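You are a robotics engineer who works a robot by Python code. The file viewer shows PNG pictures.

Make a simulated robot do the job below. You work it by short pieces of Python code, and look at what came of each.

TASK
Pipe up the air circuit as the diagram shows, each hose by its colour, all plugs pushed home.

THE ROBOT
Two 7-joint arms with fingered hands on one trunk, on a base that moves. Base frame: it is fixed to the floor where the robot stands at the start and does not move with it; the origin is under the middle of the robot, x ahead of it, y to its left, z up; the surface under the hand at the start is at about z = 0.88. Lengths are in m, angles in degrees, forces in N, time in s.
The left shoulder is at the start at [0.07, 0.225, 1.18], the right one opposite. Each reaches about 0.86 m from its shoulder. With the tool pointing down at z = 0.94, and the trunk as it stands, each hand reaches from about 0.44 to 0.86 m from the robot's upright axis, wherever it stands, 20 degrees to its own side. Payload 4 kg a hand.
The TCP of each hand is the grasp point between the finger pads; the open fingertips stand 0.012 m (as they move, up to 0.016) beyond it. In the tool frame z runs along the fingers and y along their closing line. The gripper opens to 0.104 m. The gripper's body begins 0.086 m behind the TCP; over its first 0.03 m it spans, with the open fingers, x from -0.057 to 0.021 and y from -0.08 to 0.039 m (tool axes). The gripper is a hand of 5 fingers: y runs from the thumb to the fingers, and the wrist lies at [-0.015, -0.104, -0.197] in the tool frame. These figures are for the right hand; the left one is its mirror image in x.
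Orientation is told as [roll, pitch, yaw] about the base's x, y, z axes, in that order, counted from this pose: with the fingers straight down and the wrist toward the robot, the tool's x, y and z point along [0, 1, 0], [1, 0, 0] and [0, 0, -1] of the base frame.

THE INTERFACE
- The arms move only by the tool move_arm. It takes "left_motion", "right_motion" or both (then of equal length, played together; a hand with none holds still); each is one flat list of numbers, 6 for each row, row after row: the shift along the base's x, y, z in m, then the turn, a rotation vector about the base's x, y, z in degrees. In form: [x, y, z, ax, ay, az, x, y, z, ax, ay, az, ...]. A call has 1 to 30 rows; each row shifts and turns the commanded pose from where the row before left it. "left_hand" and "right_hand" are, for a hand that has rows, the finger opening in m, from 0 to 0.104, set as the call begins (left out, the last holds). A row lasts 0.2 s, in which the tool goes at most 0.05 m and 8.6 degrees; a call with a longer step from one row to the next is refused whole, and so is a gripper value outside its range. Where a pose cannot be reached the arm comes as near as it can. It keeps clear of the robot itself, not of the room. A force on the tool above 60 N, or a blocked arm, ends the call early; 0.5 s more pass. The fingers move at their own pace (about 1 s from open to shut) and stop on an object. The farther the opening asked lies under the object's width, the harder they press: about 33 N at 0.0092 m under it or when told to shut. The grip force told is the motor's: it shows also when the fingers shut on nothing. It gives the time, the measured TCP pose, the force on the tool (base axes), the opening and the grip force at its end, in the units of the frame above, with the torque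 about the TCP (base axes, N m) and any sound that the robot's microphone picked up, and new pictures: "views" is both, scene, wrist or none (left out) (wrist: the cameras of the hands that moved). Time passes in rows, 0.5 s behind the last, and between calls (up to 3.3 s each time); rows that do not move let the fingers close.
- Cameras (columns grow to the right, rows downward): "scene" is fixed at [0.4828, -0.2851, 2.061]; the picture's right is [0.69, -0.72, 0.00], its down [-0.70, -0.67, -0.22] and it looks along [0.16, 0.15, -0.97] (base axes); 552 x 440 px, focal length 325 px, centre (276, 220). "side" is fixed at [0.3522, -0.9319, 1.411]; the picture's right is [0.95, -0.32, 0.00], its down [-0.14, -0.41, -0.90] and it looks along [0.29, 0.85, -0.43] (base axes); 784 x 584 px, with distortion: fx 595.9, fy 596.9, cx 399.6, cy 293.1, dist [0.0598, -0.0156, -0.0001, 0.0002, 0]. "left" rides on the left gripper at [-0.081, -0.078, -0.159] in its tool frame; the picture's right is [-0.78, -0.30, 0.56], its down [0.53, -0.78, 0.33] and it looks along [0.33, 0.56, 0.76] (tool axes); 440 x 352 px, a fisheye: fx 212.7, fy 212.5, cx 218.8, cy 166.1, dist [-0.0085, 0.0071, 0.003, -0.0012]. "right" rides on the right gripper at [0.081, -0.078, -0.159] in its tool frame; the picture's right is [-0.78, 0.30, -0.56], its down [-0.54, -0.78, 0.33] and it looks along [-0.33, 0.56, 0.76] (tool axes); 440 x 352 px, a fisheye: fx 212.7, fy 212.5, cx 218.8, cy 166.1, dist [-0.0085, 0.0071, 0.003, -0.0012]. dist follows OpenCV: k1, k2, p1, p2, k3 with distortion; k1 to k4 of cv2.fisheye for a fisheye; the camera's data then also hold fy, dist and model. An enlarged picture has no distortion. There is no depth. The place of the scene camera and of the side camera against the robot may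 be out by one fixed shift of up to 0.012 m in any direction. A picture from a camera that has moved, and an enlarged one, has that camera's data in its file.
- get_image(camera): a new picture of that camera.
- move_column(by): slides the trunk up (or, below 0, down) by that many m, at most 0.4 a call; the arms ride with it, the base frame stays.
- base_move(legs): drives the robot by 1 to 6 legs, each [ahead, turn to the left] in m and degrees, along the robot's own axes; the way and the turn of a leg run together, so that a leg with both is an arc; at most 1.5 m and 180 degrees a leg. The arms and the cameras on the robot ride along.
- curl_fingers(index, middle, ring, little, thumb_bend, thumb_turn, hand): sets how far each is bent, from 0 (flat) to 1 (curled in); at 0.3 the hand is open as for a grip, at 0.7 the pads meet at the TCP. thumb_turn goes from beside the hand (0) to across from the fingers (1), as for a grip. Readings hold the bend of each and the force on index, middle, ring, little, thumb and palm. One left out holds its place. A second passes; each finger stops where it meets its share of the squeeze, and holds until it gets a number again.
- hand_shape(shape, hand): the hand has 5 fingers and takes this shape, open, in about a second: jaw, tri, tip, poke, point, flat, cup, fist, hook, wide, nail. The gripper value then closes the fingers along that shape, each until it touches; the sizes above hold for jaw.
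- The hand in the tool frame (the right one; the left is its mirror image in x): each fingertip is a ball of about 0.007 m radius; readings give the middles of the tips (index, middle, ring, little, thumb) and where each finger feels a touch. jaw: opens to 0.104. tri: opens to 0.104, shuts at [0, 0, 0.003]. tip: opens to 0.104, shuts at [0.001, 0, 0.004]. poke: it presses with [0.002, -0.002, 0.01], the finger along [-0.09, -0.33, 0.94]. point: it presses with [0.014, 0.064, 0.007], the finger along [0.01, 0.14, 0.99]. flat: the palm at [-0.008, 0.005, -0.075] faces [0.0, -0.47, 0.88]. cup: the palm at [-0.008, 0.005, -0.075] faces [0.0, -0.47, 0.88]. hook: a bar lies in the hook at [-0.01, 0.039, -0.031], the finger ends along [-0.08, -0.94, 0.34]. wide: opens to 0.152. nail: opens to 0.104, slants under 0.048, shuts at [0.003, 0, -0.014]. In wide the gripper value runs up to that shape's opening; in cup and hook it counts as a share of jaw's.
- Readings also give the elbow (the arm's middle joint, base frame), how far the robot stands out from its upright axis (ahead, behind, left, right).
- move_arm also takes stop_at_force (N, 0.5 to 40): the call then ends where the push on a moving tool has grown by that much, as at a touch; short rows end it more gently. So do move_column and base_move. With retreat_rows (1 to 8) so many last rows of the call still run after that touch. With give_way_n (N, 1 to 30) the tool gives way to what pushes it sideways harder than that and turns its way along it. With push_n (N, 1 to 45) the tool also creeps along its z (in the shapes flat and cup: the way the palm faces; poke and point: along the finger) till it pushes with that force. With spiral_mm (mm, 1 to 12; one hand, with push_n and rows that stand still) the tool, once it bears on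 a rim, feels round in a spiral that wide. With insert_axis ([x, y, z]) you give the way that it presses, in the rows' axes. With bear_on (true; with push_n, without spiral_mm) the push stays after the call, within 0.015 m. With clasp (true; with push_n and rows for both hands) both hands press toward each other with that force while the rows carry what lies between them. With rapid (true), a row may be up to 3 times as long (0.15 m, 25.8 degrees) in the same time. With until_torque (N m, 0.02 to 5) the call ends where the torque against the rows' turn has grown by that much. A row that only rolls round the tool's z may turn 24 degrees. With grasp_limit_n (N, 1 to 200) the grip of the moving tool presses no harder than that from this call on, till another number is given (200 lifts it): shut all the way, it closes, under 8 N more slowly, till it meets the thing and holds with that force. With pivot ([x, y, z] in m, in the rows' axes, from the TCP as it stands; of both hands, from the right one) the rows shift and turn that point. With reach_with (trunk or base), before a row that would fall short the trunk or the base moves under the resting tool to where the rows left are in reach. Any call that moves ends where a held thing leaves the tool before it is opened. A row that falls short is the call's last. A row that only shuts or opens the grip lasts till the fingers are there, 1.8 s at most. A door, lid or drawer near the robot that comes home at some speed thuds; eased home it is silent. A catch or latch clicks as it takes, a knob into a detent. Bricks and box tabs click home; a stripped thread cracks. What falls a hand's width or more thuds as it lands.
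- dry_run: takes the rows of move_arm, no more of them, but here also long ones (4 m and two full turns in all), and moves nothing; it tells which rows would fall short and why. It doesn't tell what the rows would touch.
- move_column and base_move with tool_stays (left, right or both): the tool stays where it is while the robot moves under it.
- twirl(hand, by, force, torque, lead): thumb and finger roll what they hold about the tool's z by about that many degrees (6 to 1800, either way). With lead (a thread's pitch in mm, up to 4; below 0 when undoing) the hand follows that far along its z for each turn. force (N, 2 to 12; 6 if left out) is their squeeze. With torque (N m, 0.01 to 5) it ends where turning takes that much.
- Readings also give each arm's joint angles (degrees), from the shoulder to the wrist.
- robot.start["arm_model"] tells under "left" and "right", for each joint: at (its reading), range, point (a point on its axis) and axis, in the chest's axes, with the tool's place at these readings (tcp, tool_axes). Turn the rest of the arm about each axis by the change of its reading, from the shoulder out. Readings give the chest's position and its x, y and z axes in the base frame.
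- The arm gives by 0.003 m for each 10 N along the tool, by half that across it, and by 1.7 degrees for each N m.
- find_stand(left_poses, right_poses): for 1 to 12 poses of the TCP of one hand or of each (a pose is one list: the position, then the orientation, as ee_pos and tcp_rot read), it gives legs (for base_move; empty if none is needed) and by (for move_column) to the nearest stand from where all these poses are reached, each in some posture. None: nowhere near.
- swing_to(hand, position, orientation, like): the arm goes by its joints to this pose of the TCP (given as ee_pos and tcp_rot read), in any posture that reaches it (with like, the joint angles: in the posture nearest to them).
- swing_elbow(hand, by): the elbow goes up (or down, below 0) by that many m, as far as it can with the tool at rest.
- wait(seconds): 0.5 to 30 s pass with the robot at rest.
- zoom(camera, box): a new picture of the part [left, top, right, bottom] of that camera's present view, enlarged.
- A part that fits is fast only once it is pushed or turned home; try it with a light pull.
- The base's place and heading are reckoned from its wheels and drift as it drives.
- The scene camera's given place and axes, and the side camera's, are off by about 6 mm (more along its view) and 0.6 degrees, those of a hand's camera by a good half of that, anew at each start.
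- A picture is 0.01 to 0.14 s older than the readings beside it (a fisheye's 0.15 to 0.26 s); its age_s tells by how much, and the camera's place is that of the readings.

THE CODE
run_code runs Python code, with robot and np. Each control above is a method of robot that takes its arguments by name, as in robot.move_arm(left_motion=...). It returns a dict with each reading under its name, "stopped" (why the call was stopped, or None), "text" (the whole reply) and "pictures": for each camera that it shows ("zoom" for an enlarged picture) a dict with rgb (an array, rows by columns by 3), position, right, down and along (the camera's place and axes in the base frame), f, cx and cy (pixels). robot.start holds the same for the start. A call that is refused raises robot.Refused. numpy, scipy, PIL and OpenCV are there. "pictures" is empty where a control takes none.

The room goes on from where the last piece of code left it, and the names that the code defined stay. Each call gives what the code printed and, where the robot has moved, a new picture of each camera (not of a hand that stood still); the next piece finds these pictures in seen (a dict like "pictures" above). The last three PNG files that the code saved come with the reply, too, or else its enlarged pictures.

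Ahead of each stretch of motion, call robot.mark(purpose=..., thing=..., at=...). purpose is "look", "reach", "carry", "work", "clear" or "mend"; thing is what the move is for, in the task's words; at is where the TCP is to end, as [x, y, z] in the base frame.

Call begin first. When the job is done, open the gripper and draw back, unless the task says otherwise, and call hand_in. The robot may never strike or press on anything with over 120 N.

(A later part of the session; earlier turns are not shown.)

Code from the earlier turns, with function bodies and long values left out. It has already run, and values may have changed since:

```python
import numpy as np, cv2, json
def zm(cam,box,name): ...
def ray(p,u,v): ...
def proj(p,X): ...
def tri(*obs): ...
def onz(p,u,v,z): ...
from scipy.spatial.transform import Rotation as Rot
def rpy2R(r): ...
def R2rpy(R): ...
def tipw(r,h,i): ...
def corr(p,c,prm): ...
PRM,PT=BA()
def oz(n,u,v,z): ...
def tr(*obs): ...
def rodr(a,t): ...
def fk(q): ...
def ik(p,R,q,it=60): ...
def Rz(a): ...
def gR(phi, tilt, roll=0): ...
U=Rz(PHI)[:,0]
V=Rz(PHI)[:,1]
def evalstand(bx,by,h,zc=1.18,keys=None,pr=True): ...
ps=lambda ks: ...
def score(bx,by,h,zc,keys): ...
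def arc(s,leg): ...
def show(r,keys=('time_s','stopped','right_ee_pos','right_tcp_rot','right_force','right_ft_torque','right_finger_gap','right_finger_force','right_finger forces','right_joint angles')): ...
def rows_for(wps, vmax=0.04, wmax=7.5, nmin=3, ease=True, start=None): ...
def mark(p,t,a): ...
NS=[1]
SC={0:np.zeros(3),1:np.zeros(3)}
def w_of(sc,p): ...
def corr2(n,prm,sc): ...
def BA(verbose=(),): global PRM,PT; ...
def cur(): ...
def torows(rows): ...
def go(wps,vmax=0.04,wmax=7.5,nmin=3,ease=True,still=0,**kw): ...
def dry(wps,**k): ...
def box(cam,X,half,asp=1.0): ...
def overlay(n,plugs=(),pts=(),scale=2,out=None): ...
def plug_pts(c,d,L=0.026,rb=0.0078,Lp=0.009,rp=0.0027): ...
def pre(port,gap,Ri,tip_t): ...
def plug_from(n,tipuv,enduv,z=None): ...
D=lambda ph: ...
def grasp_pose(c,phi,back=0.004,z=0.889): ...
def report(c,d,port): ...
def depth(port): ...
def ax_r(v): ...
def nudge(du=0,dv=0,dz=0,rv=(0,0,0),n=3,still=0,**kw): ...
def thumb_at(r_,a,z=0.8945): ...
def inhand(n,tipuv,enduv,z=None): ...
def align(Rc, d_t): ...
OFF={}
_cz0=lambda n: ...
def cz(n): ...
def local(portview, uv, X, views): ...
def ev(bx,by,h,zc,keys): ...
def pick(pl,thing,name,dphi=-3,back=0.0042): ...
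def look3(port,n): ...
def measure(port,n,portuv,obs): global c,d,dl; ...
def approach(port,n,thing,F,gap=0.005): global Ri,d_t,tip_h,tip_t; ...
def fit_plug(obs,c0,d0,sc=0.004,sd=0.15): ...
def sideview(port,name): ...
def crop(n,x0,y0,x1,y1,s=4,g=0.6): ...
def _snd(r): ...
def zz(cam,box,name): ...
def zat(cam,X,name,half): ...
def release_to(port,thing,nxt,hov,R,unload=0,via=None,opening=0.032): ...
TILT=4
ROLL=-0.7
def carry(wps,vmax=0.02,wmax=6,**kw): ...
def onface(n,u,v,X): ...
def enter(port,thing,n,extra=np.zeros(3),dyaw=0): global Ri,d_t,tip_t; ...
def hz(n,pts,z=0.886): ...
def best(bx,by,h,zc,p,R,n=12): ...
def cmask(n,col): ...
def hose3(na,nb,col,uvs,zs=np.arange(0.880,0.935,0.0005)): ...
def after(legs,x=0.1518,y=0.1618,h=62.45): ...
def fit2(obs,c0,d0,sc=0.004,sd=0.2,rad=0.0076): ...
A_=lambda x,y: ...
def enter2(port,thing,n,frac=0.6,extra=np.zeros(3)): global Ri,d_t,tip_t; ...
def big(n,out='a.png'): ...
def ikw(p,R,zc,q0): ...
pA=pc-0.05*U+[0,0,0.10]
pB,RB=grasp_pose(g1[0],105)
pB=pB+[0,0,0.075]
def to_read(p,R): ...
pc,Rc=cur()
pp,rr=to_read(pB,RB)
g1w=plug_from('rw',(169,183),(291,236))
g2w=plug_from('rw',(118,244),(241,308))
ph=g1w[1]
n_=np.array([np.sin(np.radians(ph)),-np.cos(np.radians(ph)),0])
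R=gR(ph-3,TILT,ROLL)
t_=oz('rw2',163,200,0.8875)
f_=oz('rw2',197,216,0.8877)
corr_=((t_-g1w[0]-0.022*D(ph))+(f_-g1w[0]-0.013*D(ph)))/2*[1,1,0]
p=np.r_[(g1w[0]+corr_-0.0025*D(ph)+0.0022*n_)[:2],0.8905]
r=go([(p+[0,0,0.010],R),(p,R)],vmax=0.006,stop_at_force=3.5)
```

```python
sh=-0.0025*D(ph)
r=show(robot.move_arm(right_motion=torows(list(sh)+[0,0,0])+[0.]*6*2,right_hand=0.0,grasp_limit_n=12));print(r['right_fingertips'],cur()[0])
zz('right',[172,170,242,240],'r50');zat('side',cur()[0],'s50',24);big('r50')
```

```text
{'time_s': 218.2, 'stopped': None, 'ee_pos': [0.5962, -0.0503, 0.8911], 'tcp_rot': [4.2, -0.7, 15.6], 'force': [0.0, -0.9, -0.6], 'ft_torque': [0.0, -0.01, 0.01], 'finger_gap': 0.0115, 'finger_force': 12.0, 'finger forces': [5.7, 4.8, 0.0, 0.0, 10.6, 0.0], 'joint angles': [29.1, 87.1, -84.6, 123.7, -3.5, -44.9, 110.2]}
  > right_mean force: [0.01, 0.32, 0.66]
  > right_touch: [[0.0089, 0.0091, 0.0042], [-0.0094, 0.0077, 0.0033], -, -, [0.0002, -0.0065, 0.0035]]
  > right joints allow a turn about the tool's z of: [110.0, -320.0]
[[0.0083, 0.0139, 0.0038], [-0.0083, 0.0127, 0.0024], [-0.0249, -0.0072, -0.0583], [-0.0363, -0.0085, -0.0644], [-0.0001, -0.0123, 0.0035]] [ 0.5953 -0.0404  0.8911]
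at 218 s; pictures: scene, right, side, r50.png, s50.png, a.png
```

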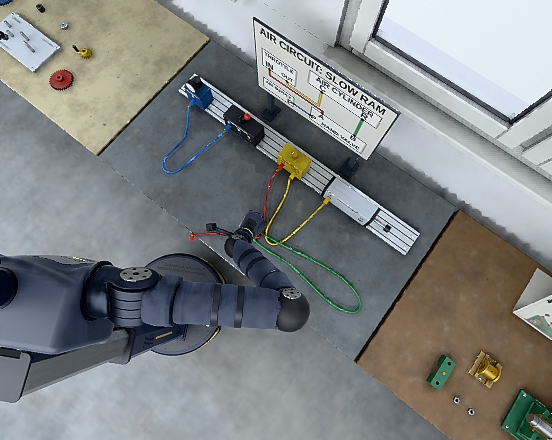

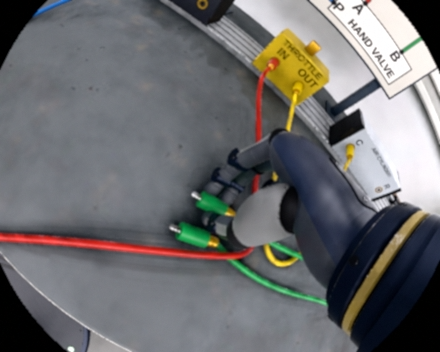

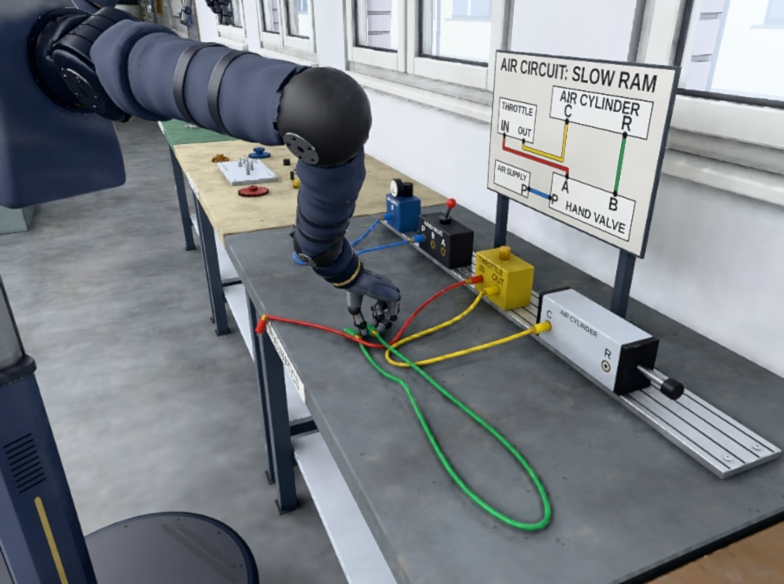

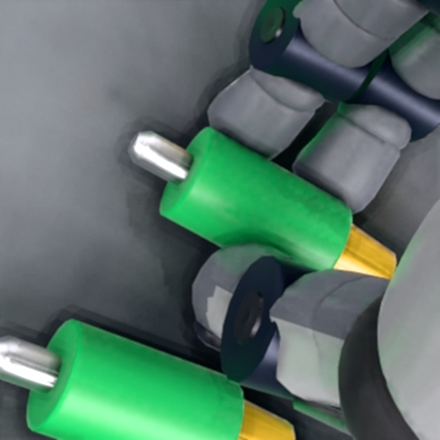

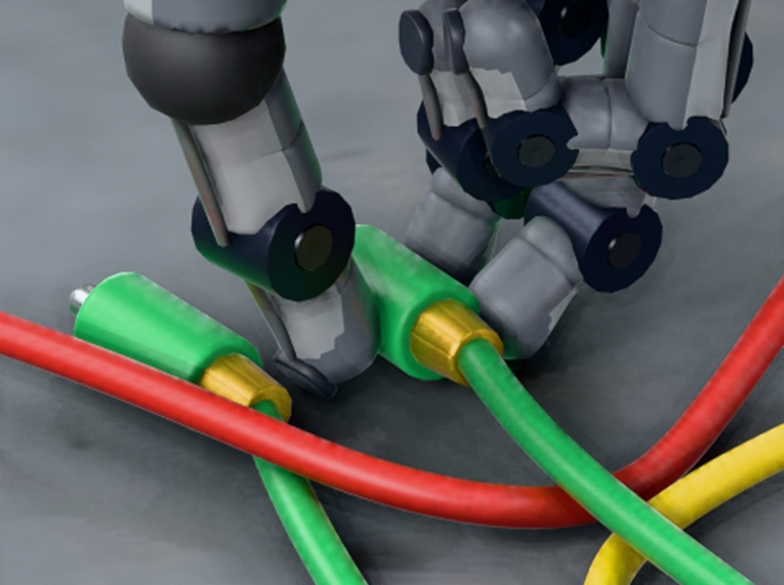

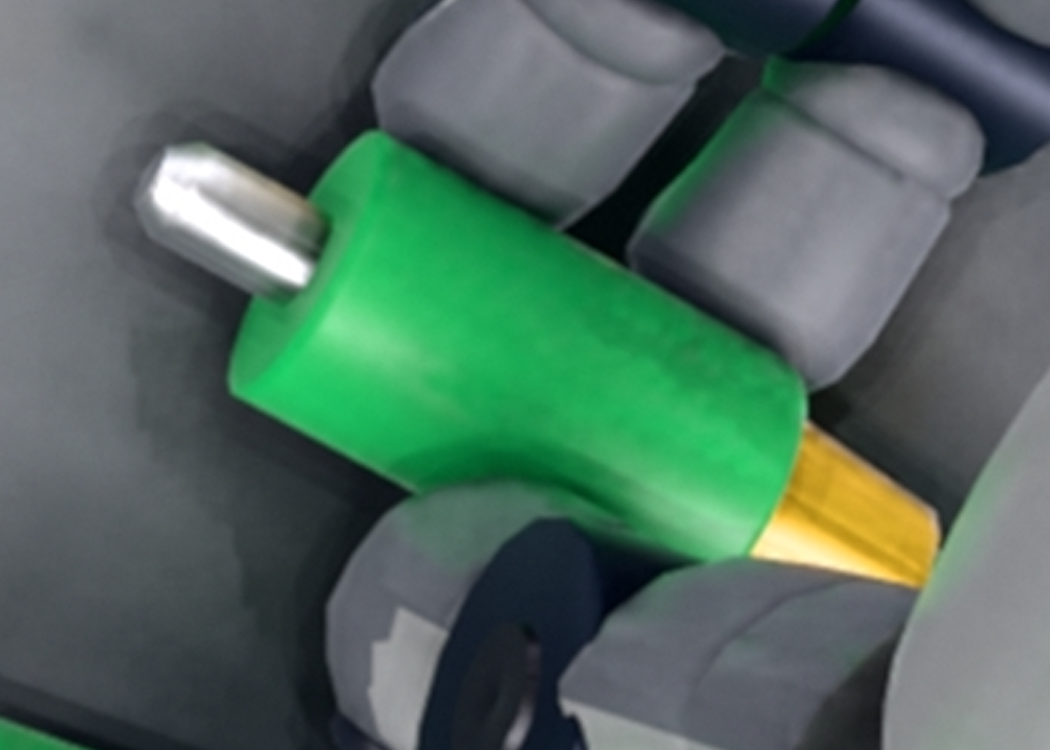

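```python
tip_t,d_t=inhand('r50',(134,145),(393,275));print(tip_t,d_t)
pc,Rc=cur();Ri=align(Rc,d_t);print(R2rpy(Ri))
tgt=pre('R',0.062,Ri,tip_t)
mark('carry','green hose plug to cylinder R',pre('R',0.03,Ri,tip_t))
w=[(pc+[0.004,0.002,0.03],Rc),(np.array([0.66,-0.07,0.97]),gR(82,TILT,ROLL)),(np.array([0.745,-0.19,0.975]),gR(45,TILT,ROLL))]
dry(w+[(tgt,Ri)],vmax=0.03)
r=carry(w,vmax=0.02)
zz('right',[172,170,242,240],'r51')
```

```text
plug [ 0.5944 -0.0382  0.8882] phi 108.3 len 0.0479
[ 0.0241 -0.0013  0.0047] [ 0.9963 -0.0449  0.0726]
[  4.2     -0.7    -86.9223]
rows 18
every row is in reach
right fingertips at the last pose, as now bent (base frame): [[0.8, -0.351, 0.925], [0.782, -0.352, 0.925], [0.761, -0.332, 0.984], [0.749, -0.332, 0.99], [0.79, -0.326, 0.925]]
rows 19
{'time_s': 222.4, 'stopped': None, 'ee_pos': [0.7459, -0.2012, 0.9747], 'tcp_rot': [4.3, -1.0, -45.3], 'force': [-0.4, 0.0, 0.4], 'ft_torque': [0.04, -0.01, -0.01], 'finger_gap': 0.0103, 'finger_force': 12.1, 'finger forces': [5.5, 5.7, 0.0, 0.0, 11.1, 0.1], 'joint angles': [38.5, 92.1, -70.2, 105.9, 39.8, -66.7, 117.6]}
  > right_touch: [[0.0088, 0.0067, 0.0043], [-0.009, 0.0071, 0.0029], -, -, [-0.0004, -0.0066, 0.0038]]
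  > right joints allow a turn about the tool's z of: [100.0, -150.0]
  world [ 0.7453 -0.191   0.9747] err mm [ 0.3 -1.  -0.3] [[0.0089, 0.0119, 0.004], [-0.008, 0.0118, 0.0026], [-0.0255, -0.005, -0.0658], [-0.0369, -0.0055, -0.0717], [-0.0001, -0.0123, 0.0035]]
at 222 s; pictures: scene, right, side, r51.png
```

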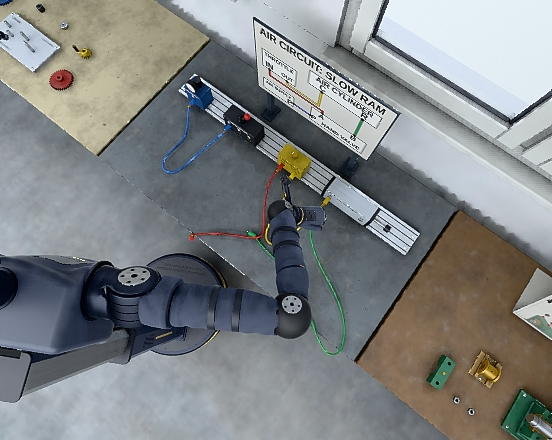

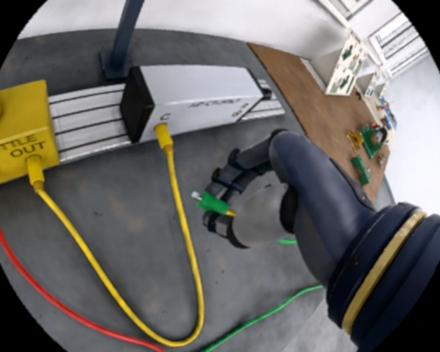

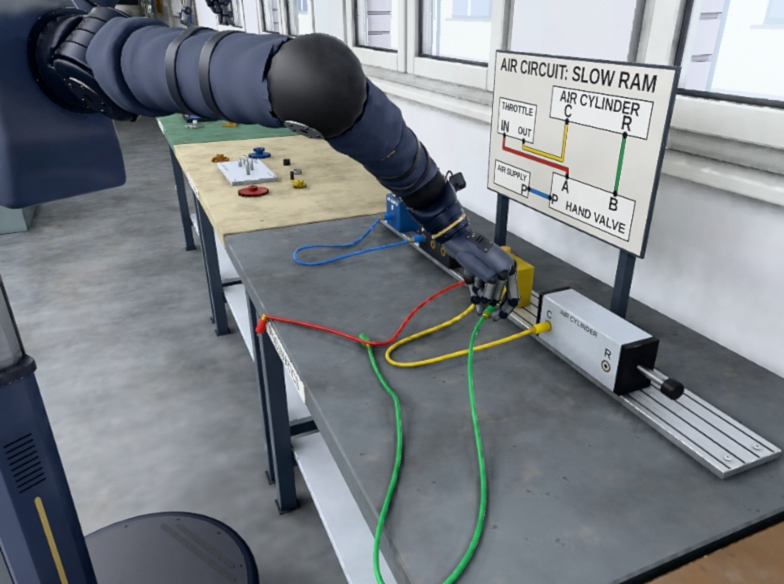

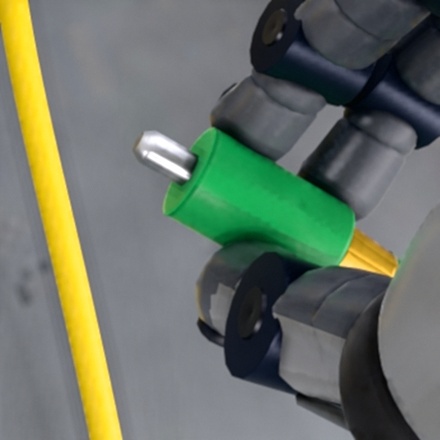

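```python
tgt=pre('R',0.058,Ri,tip_t)
w=[(np.array([0.783,-0.28,0.958]),gR(18,TILT,ROLL)),(tgt,Ri)]
r=go(w,vmax=0.02)
look3('R','52');big('r52')
```

```text
rows 10
{'time_s': 224.8, 'stopped': None, 'ee_pos': [0.7951, -0.338, 0.9288], 'tcp_rot': [3.9, -0.2, -87.1], 'force': [0.2, -0.4, 0.0], 'ft_torque': [0.02, 0.0, 0.03], 'finger_gap': 0.0099, 'finger_force': 11.7, 'finger forces': [5.2, 5.7, 0.0, 0.0, 10.8, 0.0], 'joint angles': [38.6, 80.1, -67.1, 67.8, 55.1, -74.0, 123.2]}
  > right_touch: [[0.0083, 0.0077, 0.0039], [-0.0091, 0.0091, 0.0046], -, -, [-0.0014, -0.008, 0.0028]]
  > right joints allow a turn about the tool's z of: [50.0, -80.0]
  world [ 0.7948 -0.3277  0.9288] err mm [ 0.7 -0.1  1.6]
at 225 s; pictures: scene, right, side, r52p.png, s52.png, a.png
```

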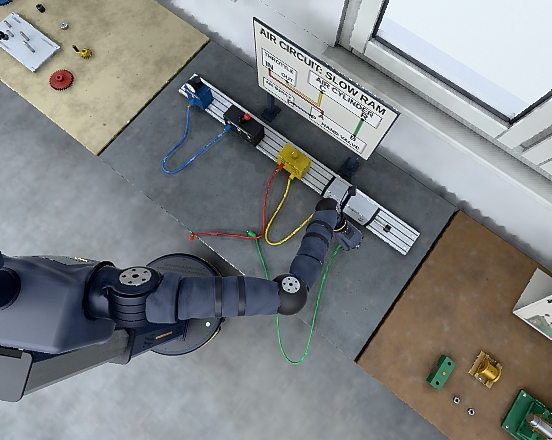

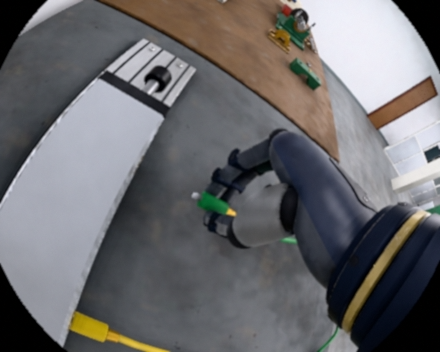

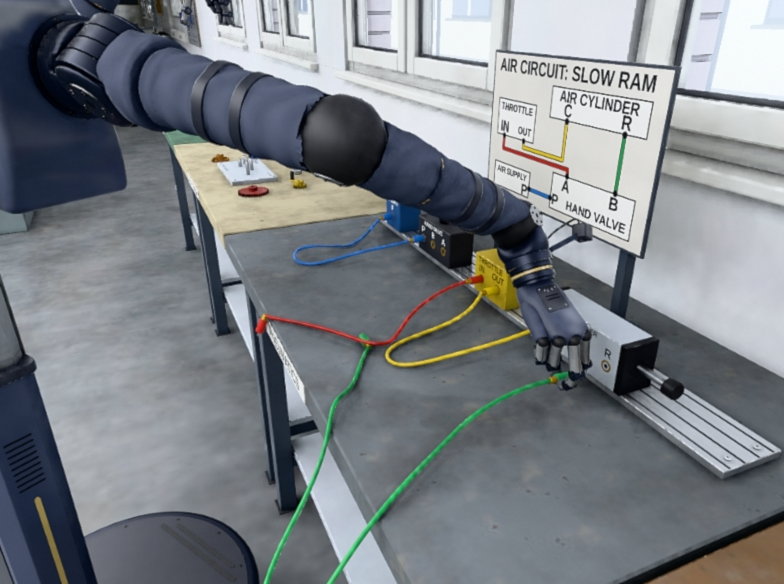

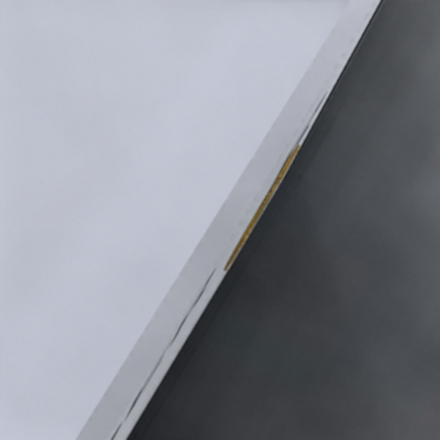

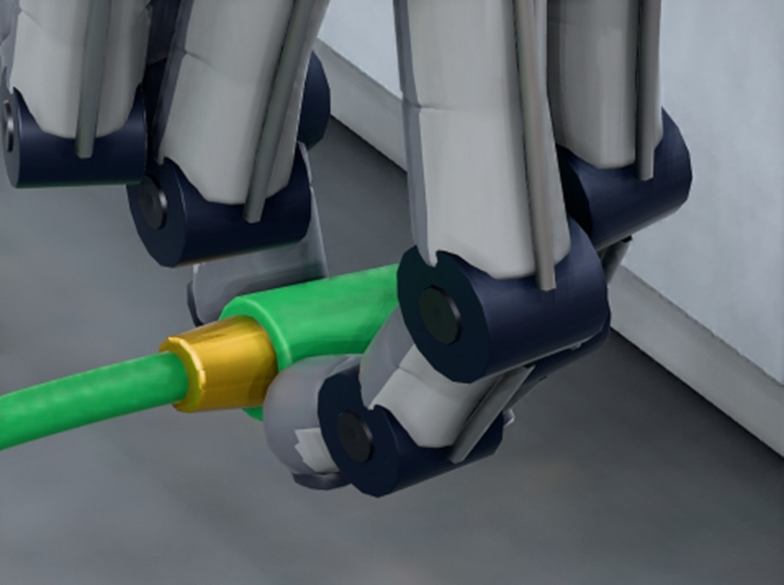

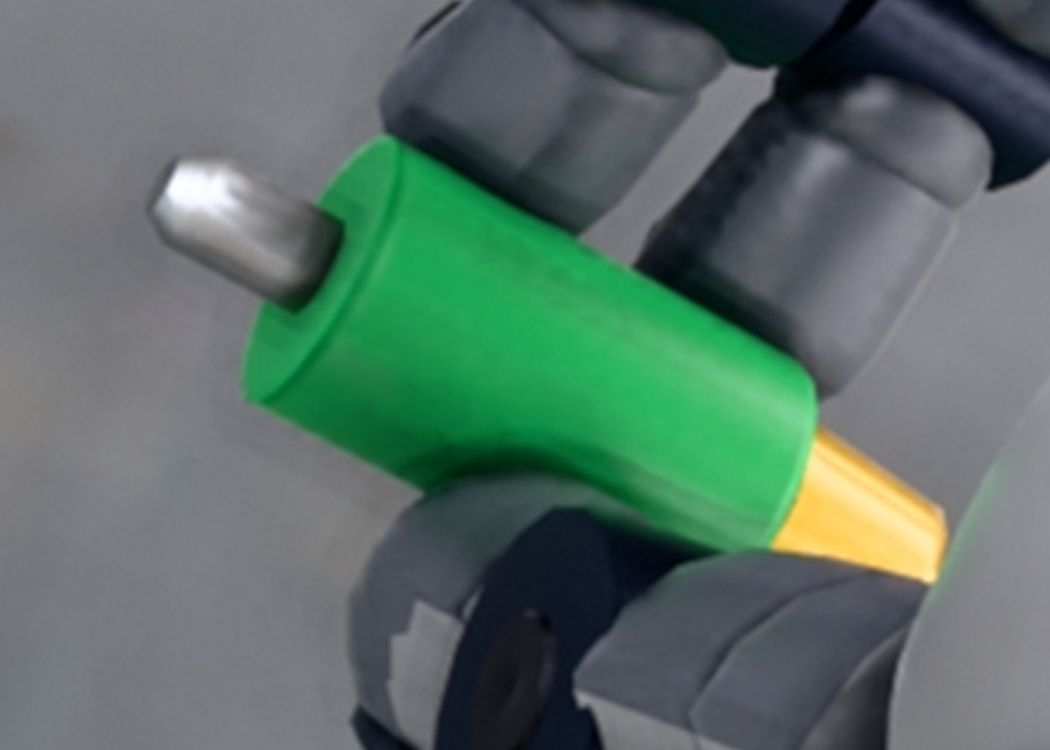

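```python
dl=local('r52p',(261.5,208),PT['R']-0.0003*U,['r52'])
pc,Rc=cur();d0=Rc@d_t
ob=[('r52','ax',*A_(162,192),0.022)]+[('r52','sil',*A_(*q)) for q in [(420,153),(630,268),(790,357),(275,413),(415,487)]]+[('r52','rim',*A_(*q),0.013) for q in [(402,170),(387,235),(352,305),(307,365),(275,398),(320,203),(360,152),(260,305),(245,365)]]+[('s52','ax',178,377,-0.0235),('s52','top',260,293,0.0074),('s52','top',390,266,0.0074)]
c,d=fit2(ob,pc+dl+Rc@tip_t-0.022*d0,d0,rad=0.0074);report(c,d,'R');overlay('s52',[(c,d)],scale=1)
zz('right',[140,90,190,140],'r52k');OFF['r52k']=dl;zat('side',PT['R']-0.02*V+[0,0,0.02],'s52k',35)
```

```text
hand offset (u,v) mm [1.5 3.1]
res [ -0.1  -0.5  -0.3   0.1  -0.4  -1.3   0.9   4.   -1.7  -1.5   1.1  -2.2
  -0.3   0.9  -3.   -3.5   1.6 -17.  -18.6  -9.5   3.2  16.9  17.7  18.2
  16.3   0.4  -2.5  -2.8   0.6   6.8] side u shift -3.8 rad 7.67 pin 11.8
tip-port (u,v,z) mm [-56.4   0.9   1.9] heading 5.0 pitch up 3.9 tool tip [ 0.0249 -0.0024  0.0043] tool d [ 0.9994 -0.0338  0.0004]
at 225 s; pictures: s52_o.png, r52k.png, s52k.png
```

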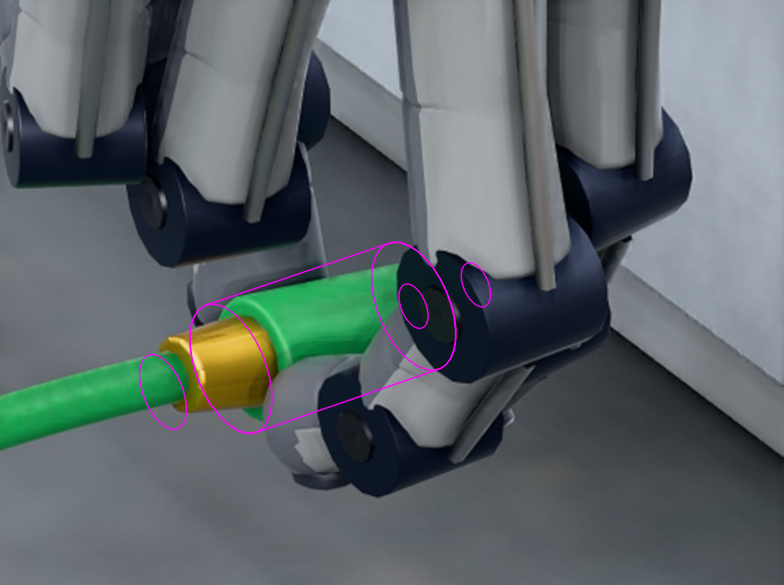

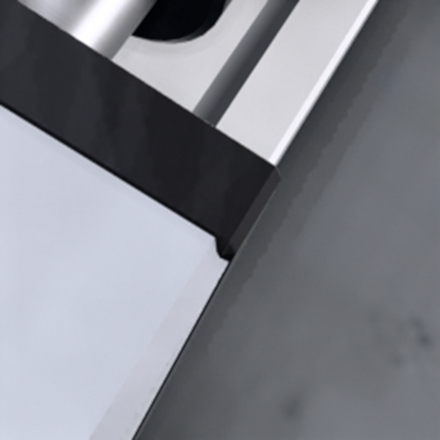

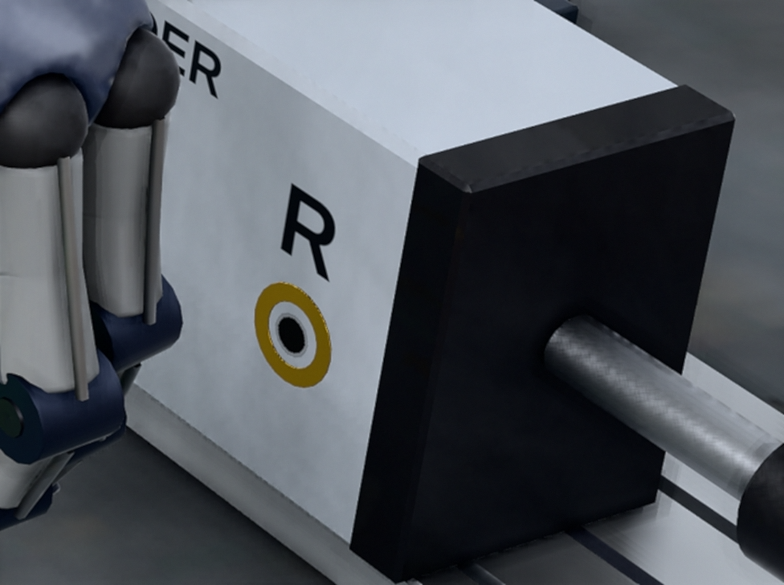

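```python
def fit3(ob,face,c0,d0):
    c1,d1=fit2([o for o in ob if o[1]!='rim']+[face],c0,d0,rad=0.0074)
    return fit2(ob,c1,d1,rad=0.0074)
c,d=fit3(ob,('r52','ax',*A_(322,268),0.013),pc+dl+Rc@tip_t-0.022*d0,d0);report(c,d,'R');overlay('s52',[(c,d)],scale=1);overlay('r52',[(c,d)]);overlay('s52k',[],[PT['R']],scale=1)
```

```text
res [ 0.5 -0.6 -0.5  0.2  0.2 -0.2 -0.1  0.1  0.  -1.   0.5  0.3  0.2 -0.3
 -0.3  0.1 -0.   0.1  0.  -0.1  0.1  0.   0.2 -0.1] side u shift -0.7 rad 7.38 pin 9.1
res [ 0.   0.   0.  -0.  -0.1 -0.3  0.   0.2  0.  -1.2  0.6 -0.1  0.2  0.1
 -0.4 -0.2 -0.2  0.9  0.5 -0.7  0.1 -0.9  0.2  1.2  0.1 -0.  -0.3 -0.4
 -0.2  0.7] side u shift -0.8 rad 7.41 pin 9.1
tip-port (u,v,z) mm [-54.1  -0.4  -0.9] heading 3.5 pitch up -1.4 tool tip [ 0.0271 -0.0013  0.0073] tool d [ 0.9957 -0.0075  0.0926]
at 225 s; pictures: s52_o.png, r52_o.png, s52k_o.png
```

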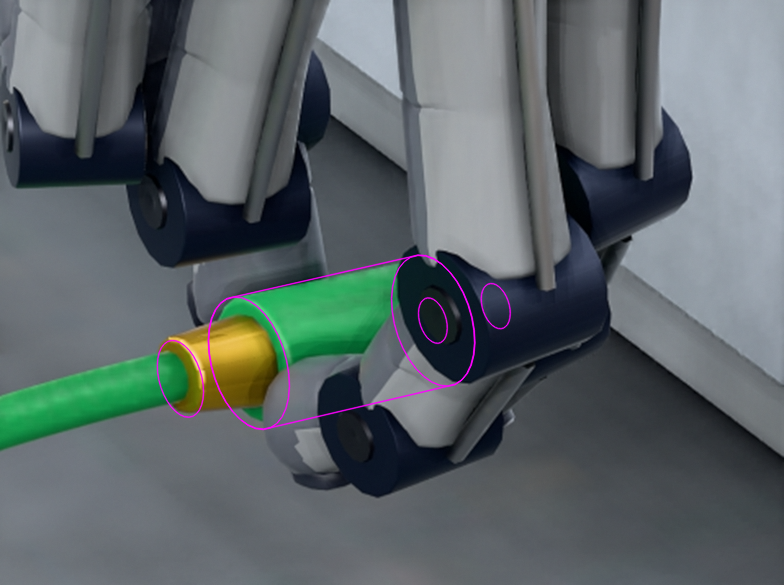

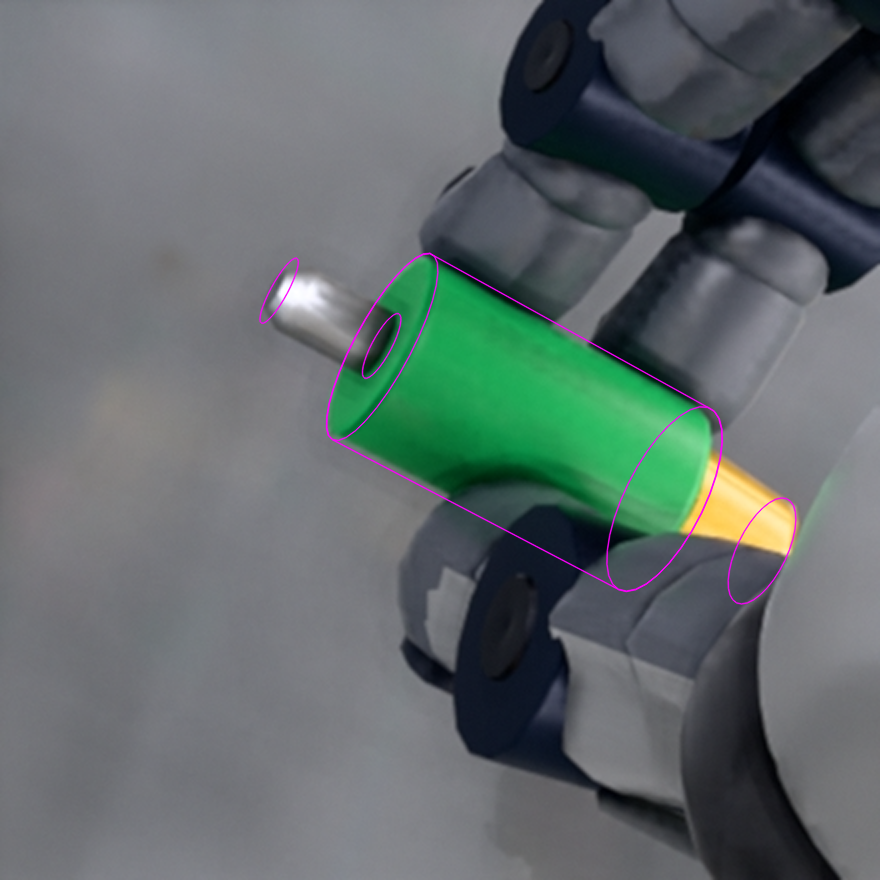

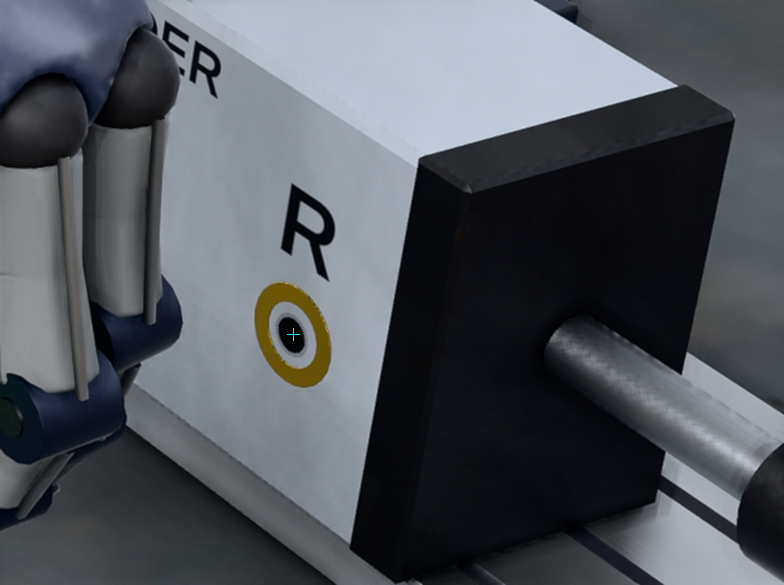

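```python
pc,Rc=cur();tip_t=Rc.T@(c+0.022*d-pc);d_t=Rc.T@d
Ri=Rot.from_rotvec(np.radians(-1.2)*V).as_matrix()@Rz(0.7)@Rc;print(Ri@d_t)
mark('work','green hose plug at cylinder R',pre('R',-0.009,Ri,tip_t))
r=go([(pre('R',0.03,Ri,tip_t),Ri),(pre('R',0.007,Ri,tip_t),Ri)],vmax=0.012);depth('R');print(r['right_fingertips'])
KR=oz('r52k',230,261,onface('s52k',417,166,PT['R']+0.0005*U)[2]);print(KR-PT['R'])
zz('right',[172,170,242,240],'r53');zat('right',KR,'r53k',25);zat('side',PT['R']-0.025*U,'s53',24);big('r53')
```

```text
[ 0.9974  0.0724 -0.0037]
rows 6
{'time_s': 226.3, 'stopped': None, 'ee_pos': [0.8396, -0.3324, 0.9292], 'tcp_rot': [5.3, -0.4, -86.6], 'force': [0.1, 0.1, -0.5], 'ft_torque': [-0.02, -0.01, 0.0], 'finger_gap': 0.0099, 'finger_force': 11.8, 'finger forces': [5.2, 5.8, 0.0, 0.0, 10.9, 0.0], 'joint angles': [43.9, 72.0, -64.9, 53.8, 51.2, -73.5, 115.5]}
  > right_touch: [[0.0081, 0.0088, 0.0044], [-0.0087, 0.0085, 0.004], -, -, [-0.0009, -0.0071, 0.0031]]
  > right joints allow a turn about the tool's z of: [30.0, -70.0]
  world [ 0.8393 -0.322   0.9292] err mm [-2.3  1.   0.1]
tip-port (u,v,z) mm [-9.2  1.2  0.2]
[[0.0089, 0.0119, 0.004], [-0.0084, 0.0121, 0.004], [-0.0255, -0.005, -0.0658], [-0.0369, -0.0055, -0.0717], [-0.0012, -0.0123, 0.0034]]
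[ 0.0016 -0.0207  0.0451]
at 226 s; pictures: scene, right, side, r53k.png, s53.png, a.png
```

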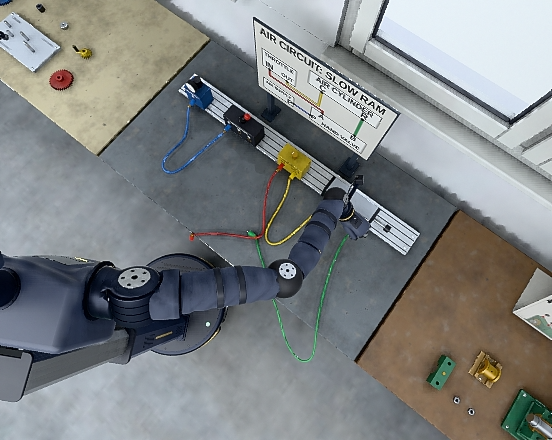

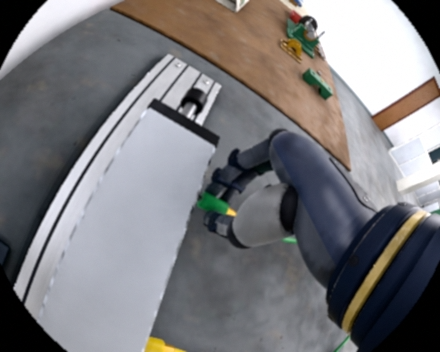

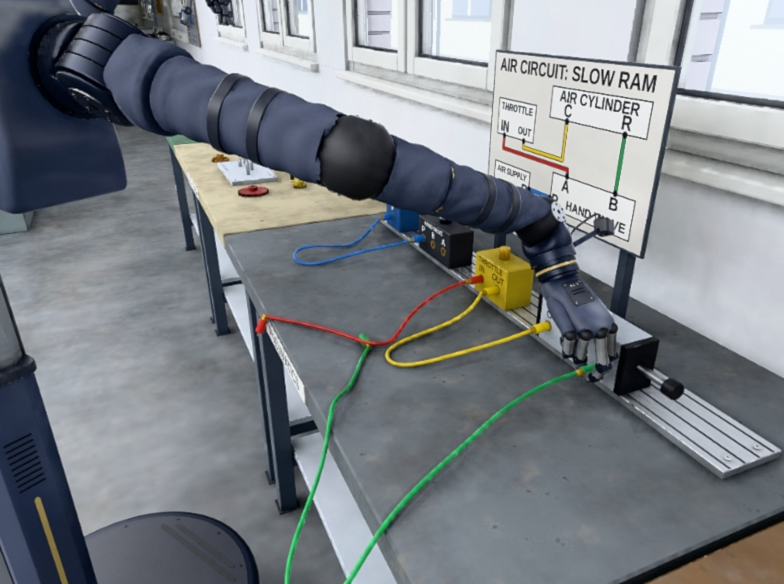

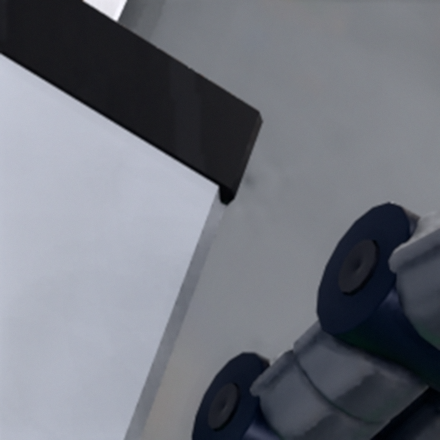

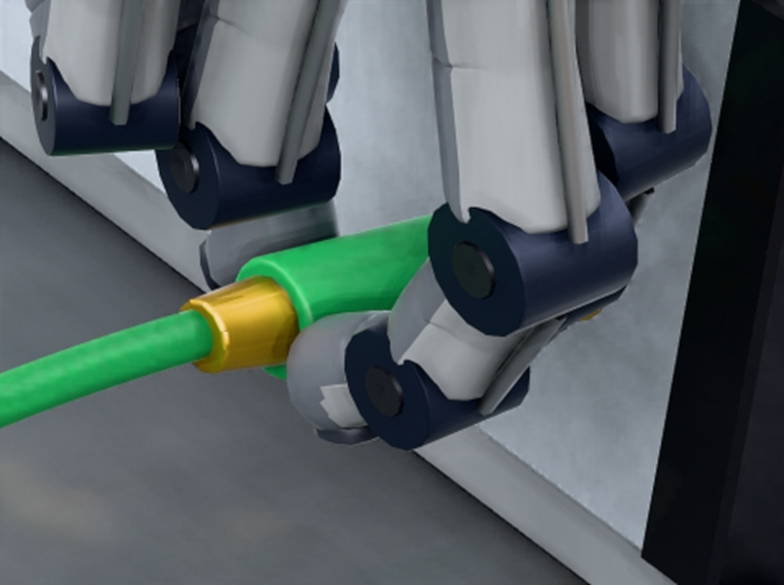

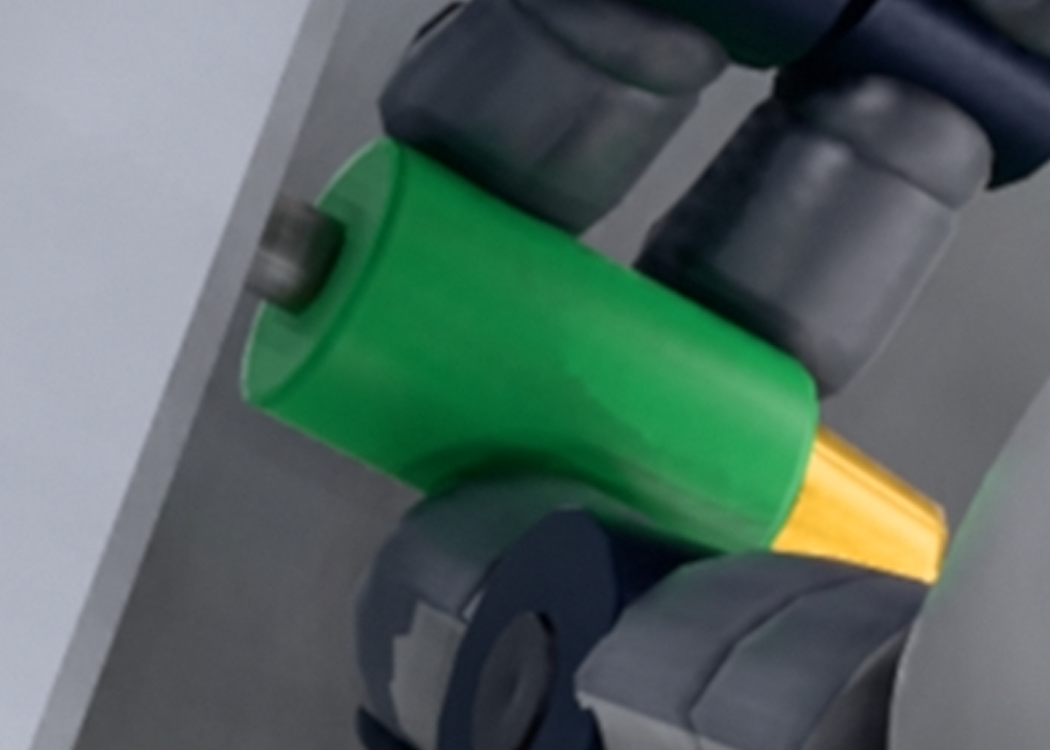

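```python
dl=local('r53k',(227,205),KR,['r53'])
pc,Rc=cur();d0=Rc@d_t
ob=[('r53','ax',*A_(162,194),0.022)]+[('r53','sil',*A_(*q)) for q in [(420,155),(630,269),(790,357),(275,414),(415,487)]]+[('r53','rim',*A_(*q),0.013) for q in [(402,172),(387,237),(352,307),(307,367),(275,400),(320,205),(360,154),(260,307),(245,367)]]+[('s53','ax',201,336,-0.0235),('s53','top',280,253,0.0074),('s53','top',425,218,0.0074)]
c,d=fit3(ob,('r53','ax',*A_(322,270),0.013),pc+Rc@tip_t-0.022*d0,d0);report(c,d,'R');overlay('s53',[(c,d)],[PT['R']],scale=1)
```

```text
hand offset (u,v) mm [0.2 2.8]
res [ 0.1 -0.1 -0.2 -0.   0.1 -0.6  0.   0.1  0.  -0.9  0.5  0.4  0.2 -0.3
 -0.3  0.1 -0.1 -0.1 -0.1  0.2 -0.   0.1  0.1 -0.1] side u shift -1.9 rad 7.4 pin 9.1
res [-0.   0.   0.  -0.  -0.1 -0.7  0.2  0.3 -0.  -1.3  0.6 -0.2  0.2  0.2
 -0.4 -0.4 -0.1  1.   0.6 -0.7  0.2 -0.9  0.1  1.3  0.4 -0.  -0.5 -0.7
  0.1  0.9] side u shift -2.1 rad 7.45 pin 9.2
tip-port (u,v,z) mm [-8.8  0.6 -0.5] heading 4.1 pitch up -0.2 tool tip [ 0.0274 -0.0008  0.008 ] tool d [ 0.9953 -0.0092  0.096 ]
at 226 s; pictures: s53_o.png
```

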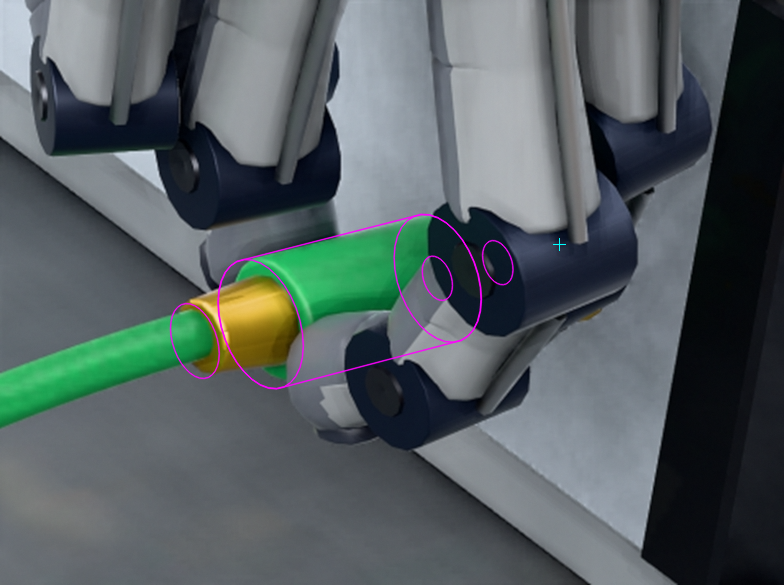

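```python
pc,Rc=cur();tip_t=Rc.T@(c+0.022*d+0.001*U+[0,0,0.0003]-pc);d_t=Rc.T@d;Ri=Rc
r=go([(pre('R',0.002,Ri,tip_t),Ri),(pre('R',-0.012,Ri,tip_t),Ri)],vmax=0.0035,stop_at_force=6);depth('R');print(r['right_fingertips'])
sideview('R','s54');zz('right',[172,170,242,240],'r54')
```

```text
rows 8
{'time_s': 228.1, 'stopped': "stopped in row 7 (right hand): the force on the tool changed by as much as was asked; the commanded pose now lies on the row's line, as far along as the tool got", 'ee_pos': [0.8515, -0.3343, 0.9297], 'tcp_rot': [5.3, -0.5, -86.6], 'force': [-1.6, -1.2, -0.7], 'ft_torque': [-0.01, -0.03, 0.03], 'finger_gap': 0.0091, 'finger_force': 11.6, 'finger forces': [6.2, 5.3, 0.0, 0.0, 10.7, 0.0], 'joint angles': [45.6, 69.5, -64.3, 49.1, 50.1, -73.1, 112.8]}
  > right_touch: [[0.0066, 0.0068, 0.0037], [-0.0087, 0.0069, 0.0031], -, -, [-0.0009, -0.008, 0.0028]]
  > right joints allow a turn about the tool's z of: [20.0, -70.0]
  > stopped in row 7 (right hand): the force on the tool changed by as much as was asked; the commanded pose now lies on the row's line, as far along as the tool got
  world [ 0.8512 -0.3238  0.9297] err mm [-7.9 -3.2  0.3]
tip-port (u,v,z) mm [ 3.8 -2.4  0.3]
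[[0.0081, 0.011, 0.0043], [-0.008, 0.0118, 0.0037], [-0.0255, -0.005, -0.0658], [-0.0369, -0.0055, -0.0717], [-0.0011, -0.0128, 0.0034]]
at 228 s; pictures: scene, right, side, s54.png, s54_o.png, r54.png
```

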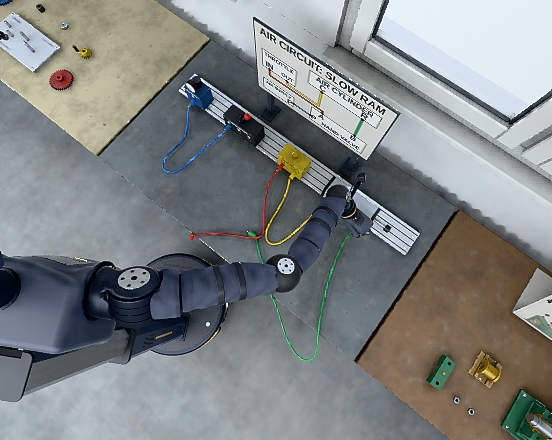

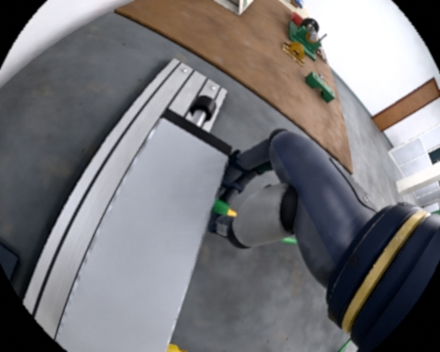

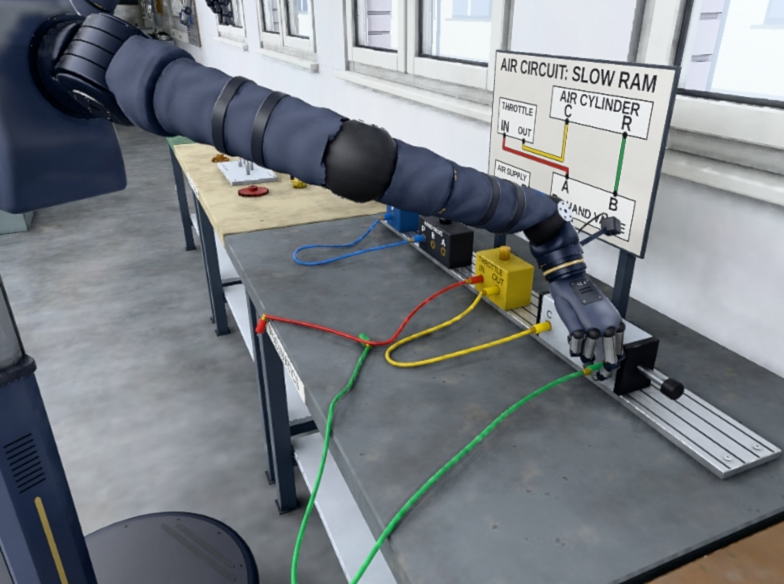

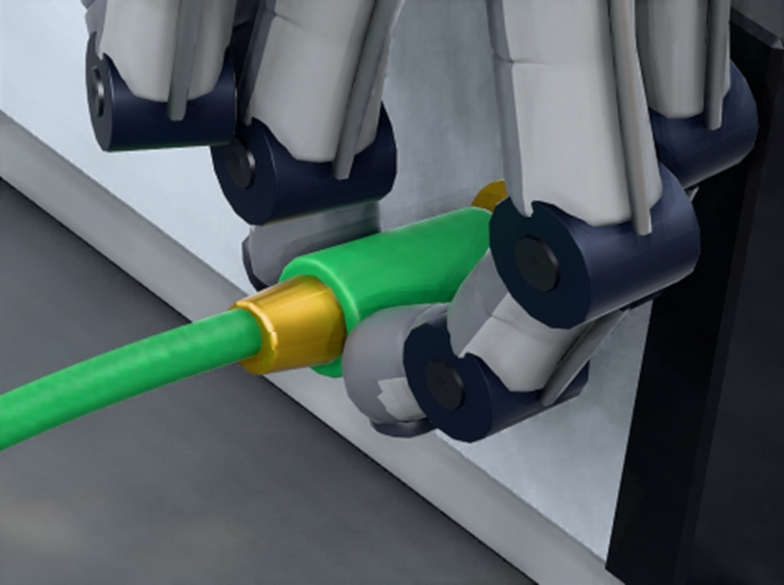

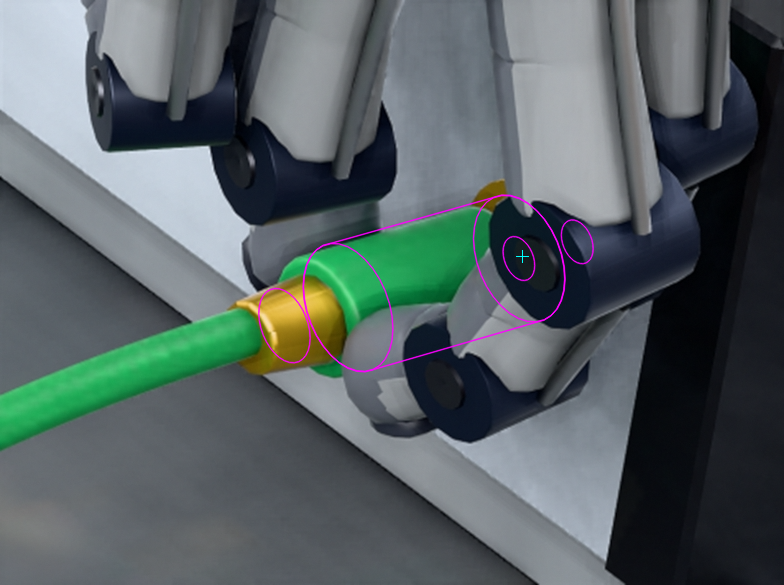

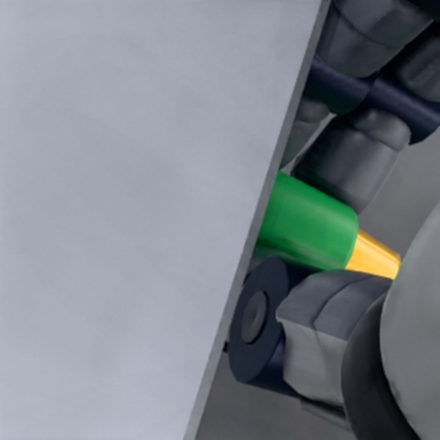

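```python
r=nudge(du=13,dv=0.5,n=6,still=2,grasp_limit_n=20);print(r['right_fingertips'],cur()[0])
sideview('R','s55');zz('right',[172,170,242,240],'r55')
```

```text
{'time_s': 230.0, 'stopped': None, 'ee_pos': [0.8574, -0.3344, 0.9292], 'tcp_rot': [4.7, -0.9, -86.7], 'force': [-17.6, -3.4, -1.2], 'ft_torque': [-0.03, 0.01, -0.13], 'finger_gap': 0.0074, 'finger_force': 19.9, 'finger forces': [11.9, 10.6, 0.1, 0.0, 19.7, 0.0], 'joint angles': [47.5, 66.8, -64.1, 44.0, 49.0, -73.0, 109.8]}
  > right_mean force: [-17.75, -3.11, -0.44]
  > right_touch: [[0.0079, 0.0056, 0.0047], [-0.0099, 0.008, 0.0033], -, -, [-0.0047, -0.0068, 0.0028]]
  > right joints allow a turn about the tool's z of: [10.0, -70.0]
[[0.008, 0.0098, 0.0042], [-0.0099, 0.0127, 0.0038], [-0.0255, -0.005, -0.0658], [-0.0369, -0.0055, -0.0717], [-0.0055, -0.0119, 0.0041]] [ 0.8571 -0.3239  0.9292]
at 230 s; pictures: scene, right, side, s55.png, s55_o.png, r55.png
```

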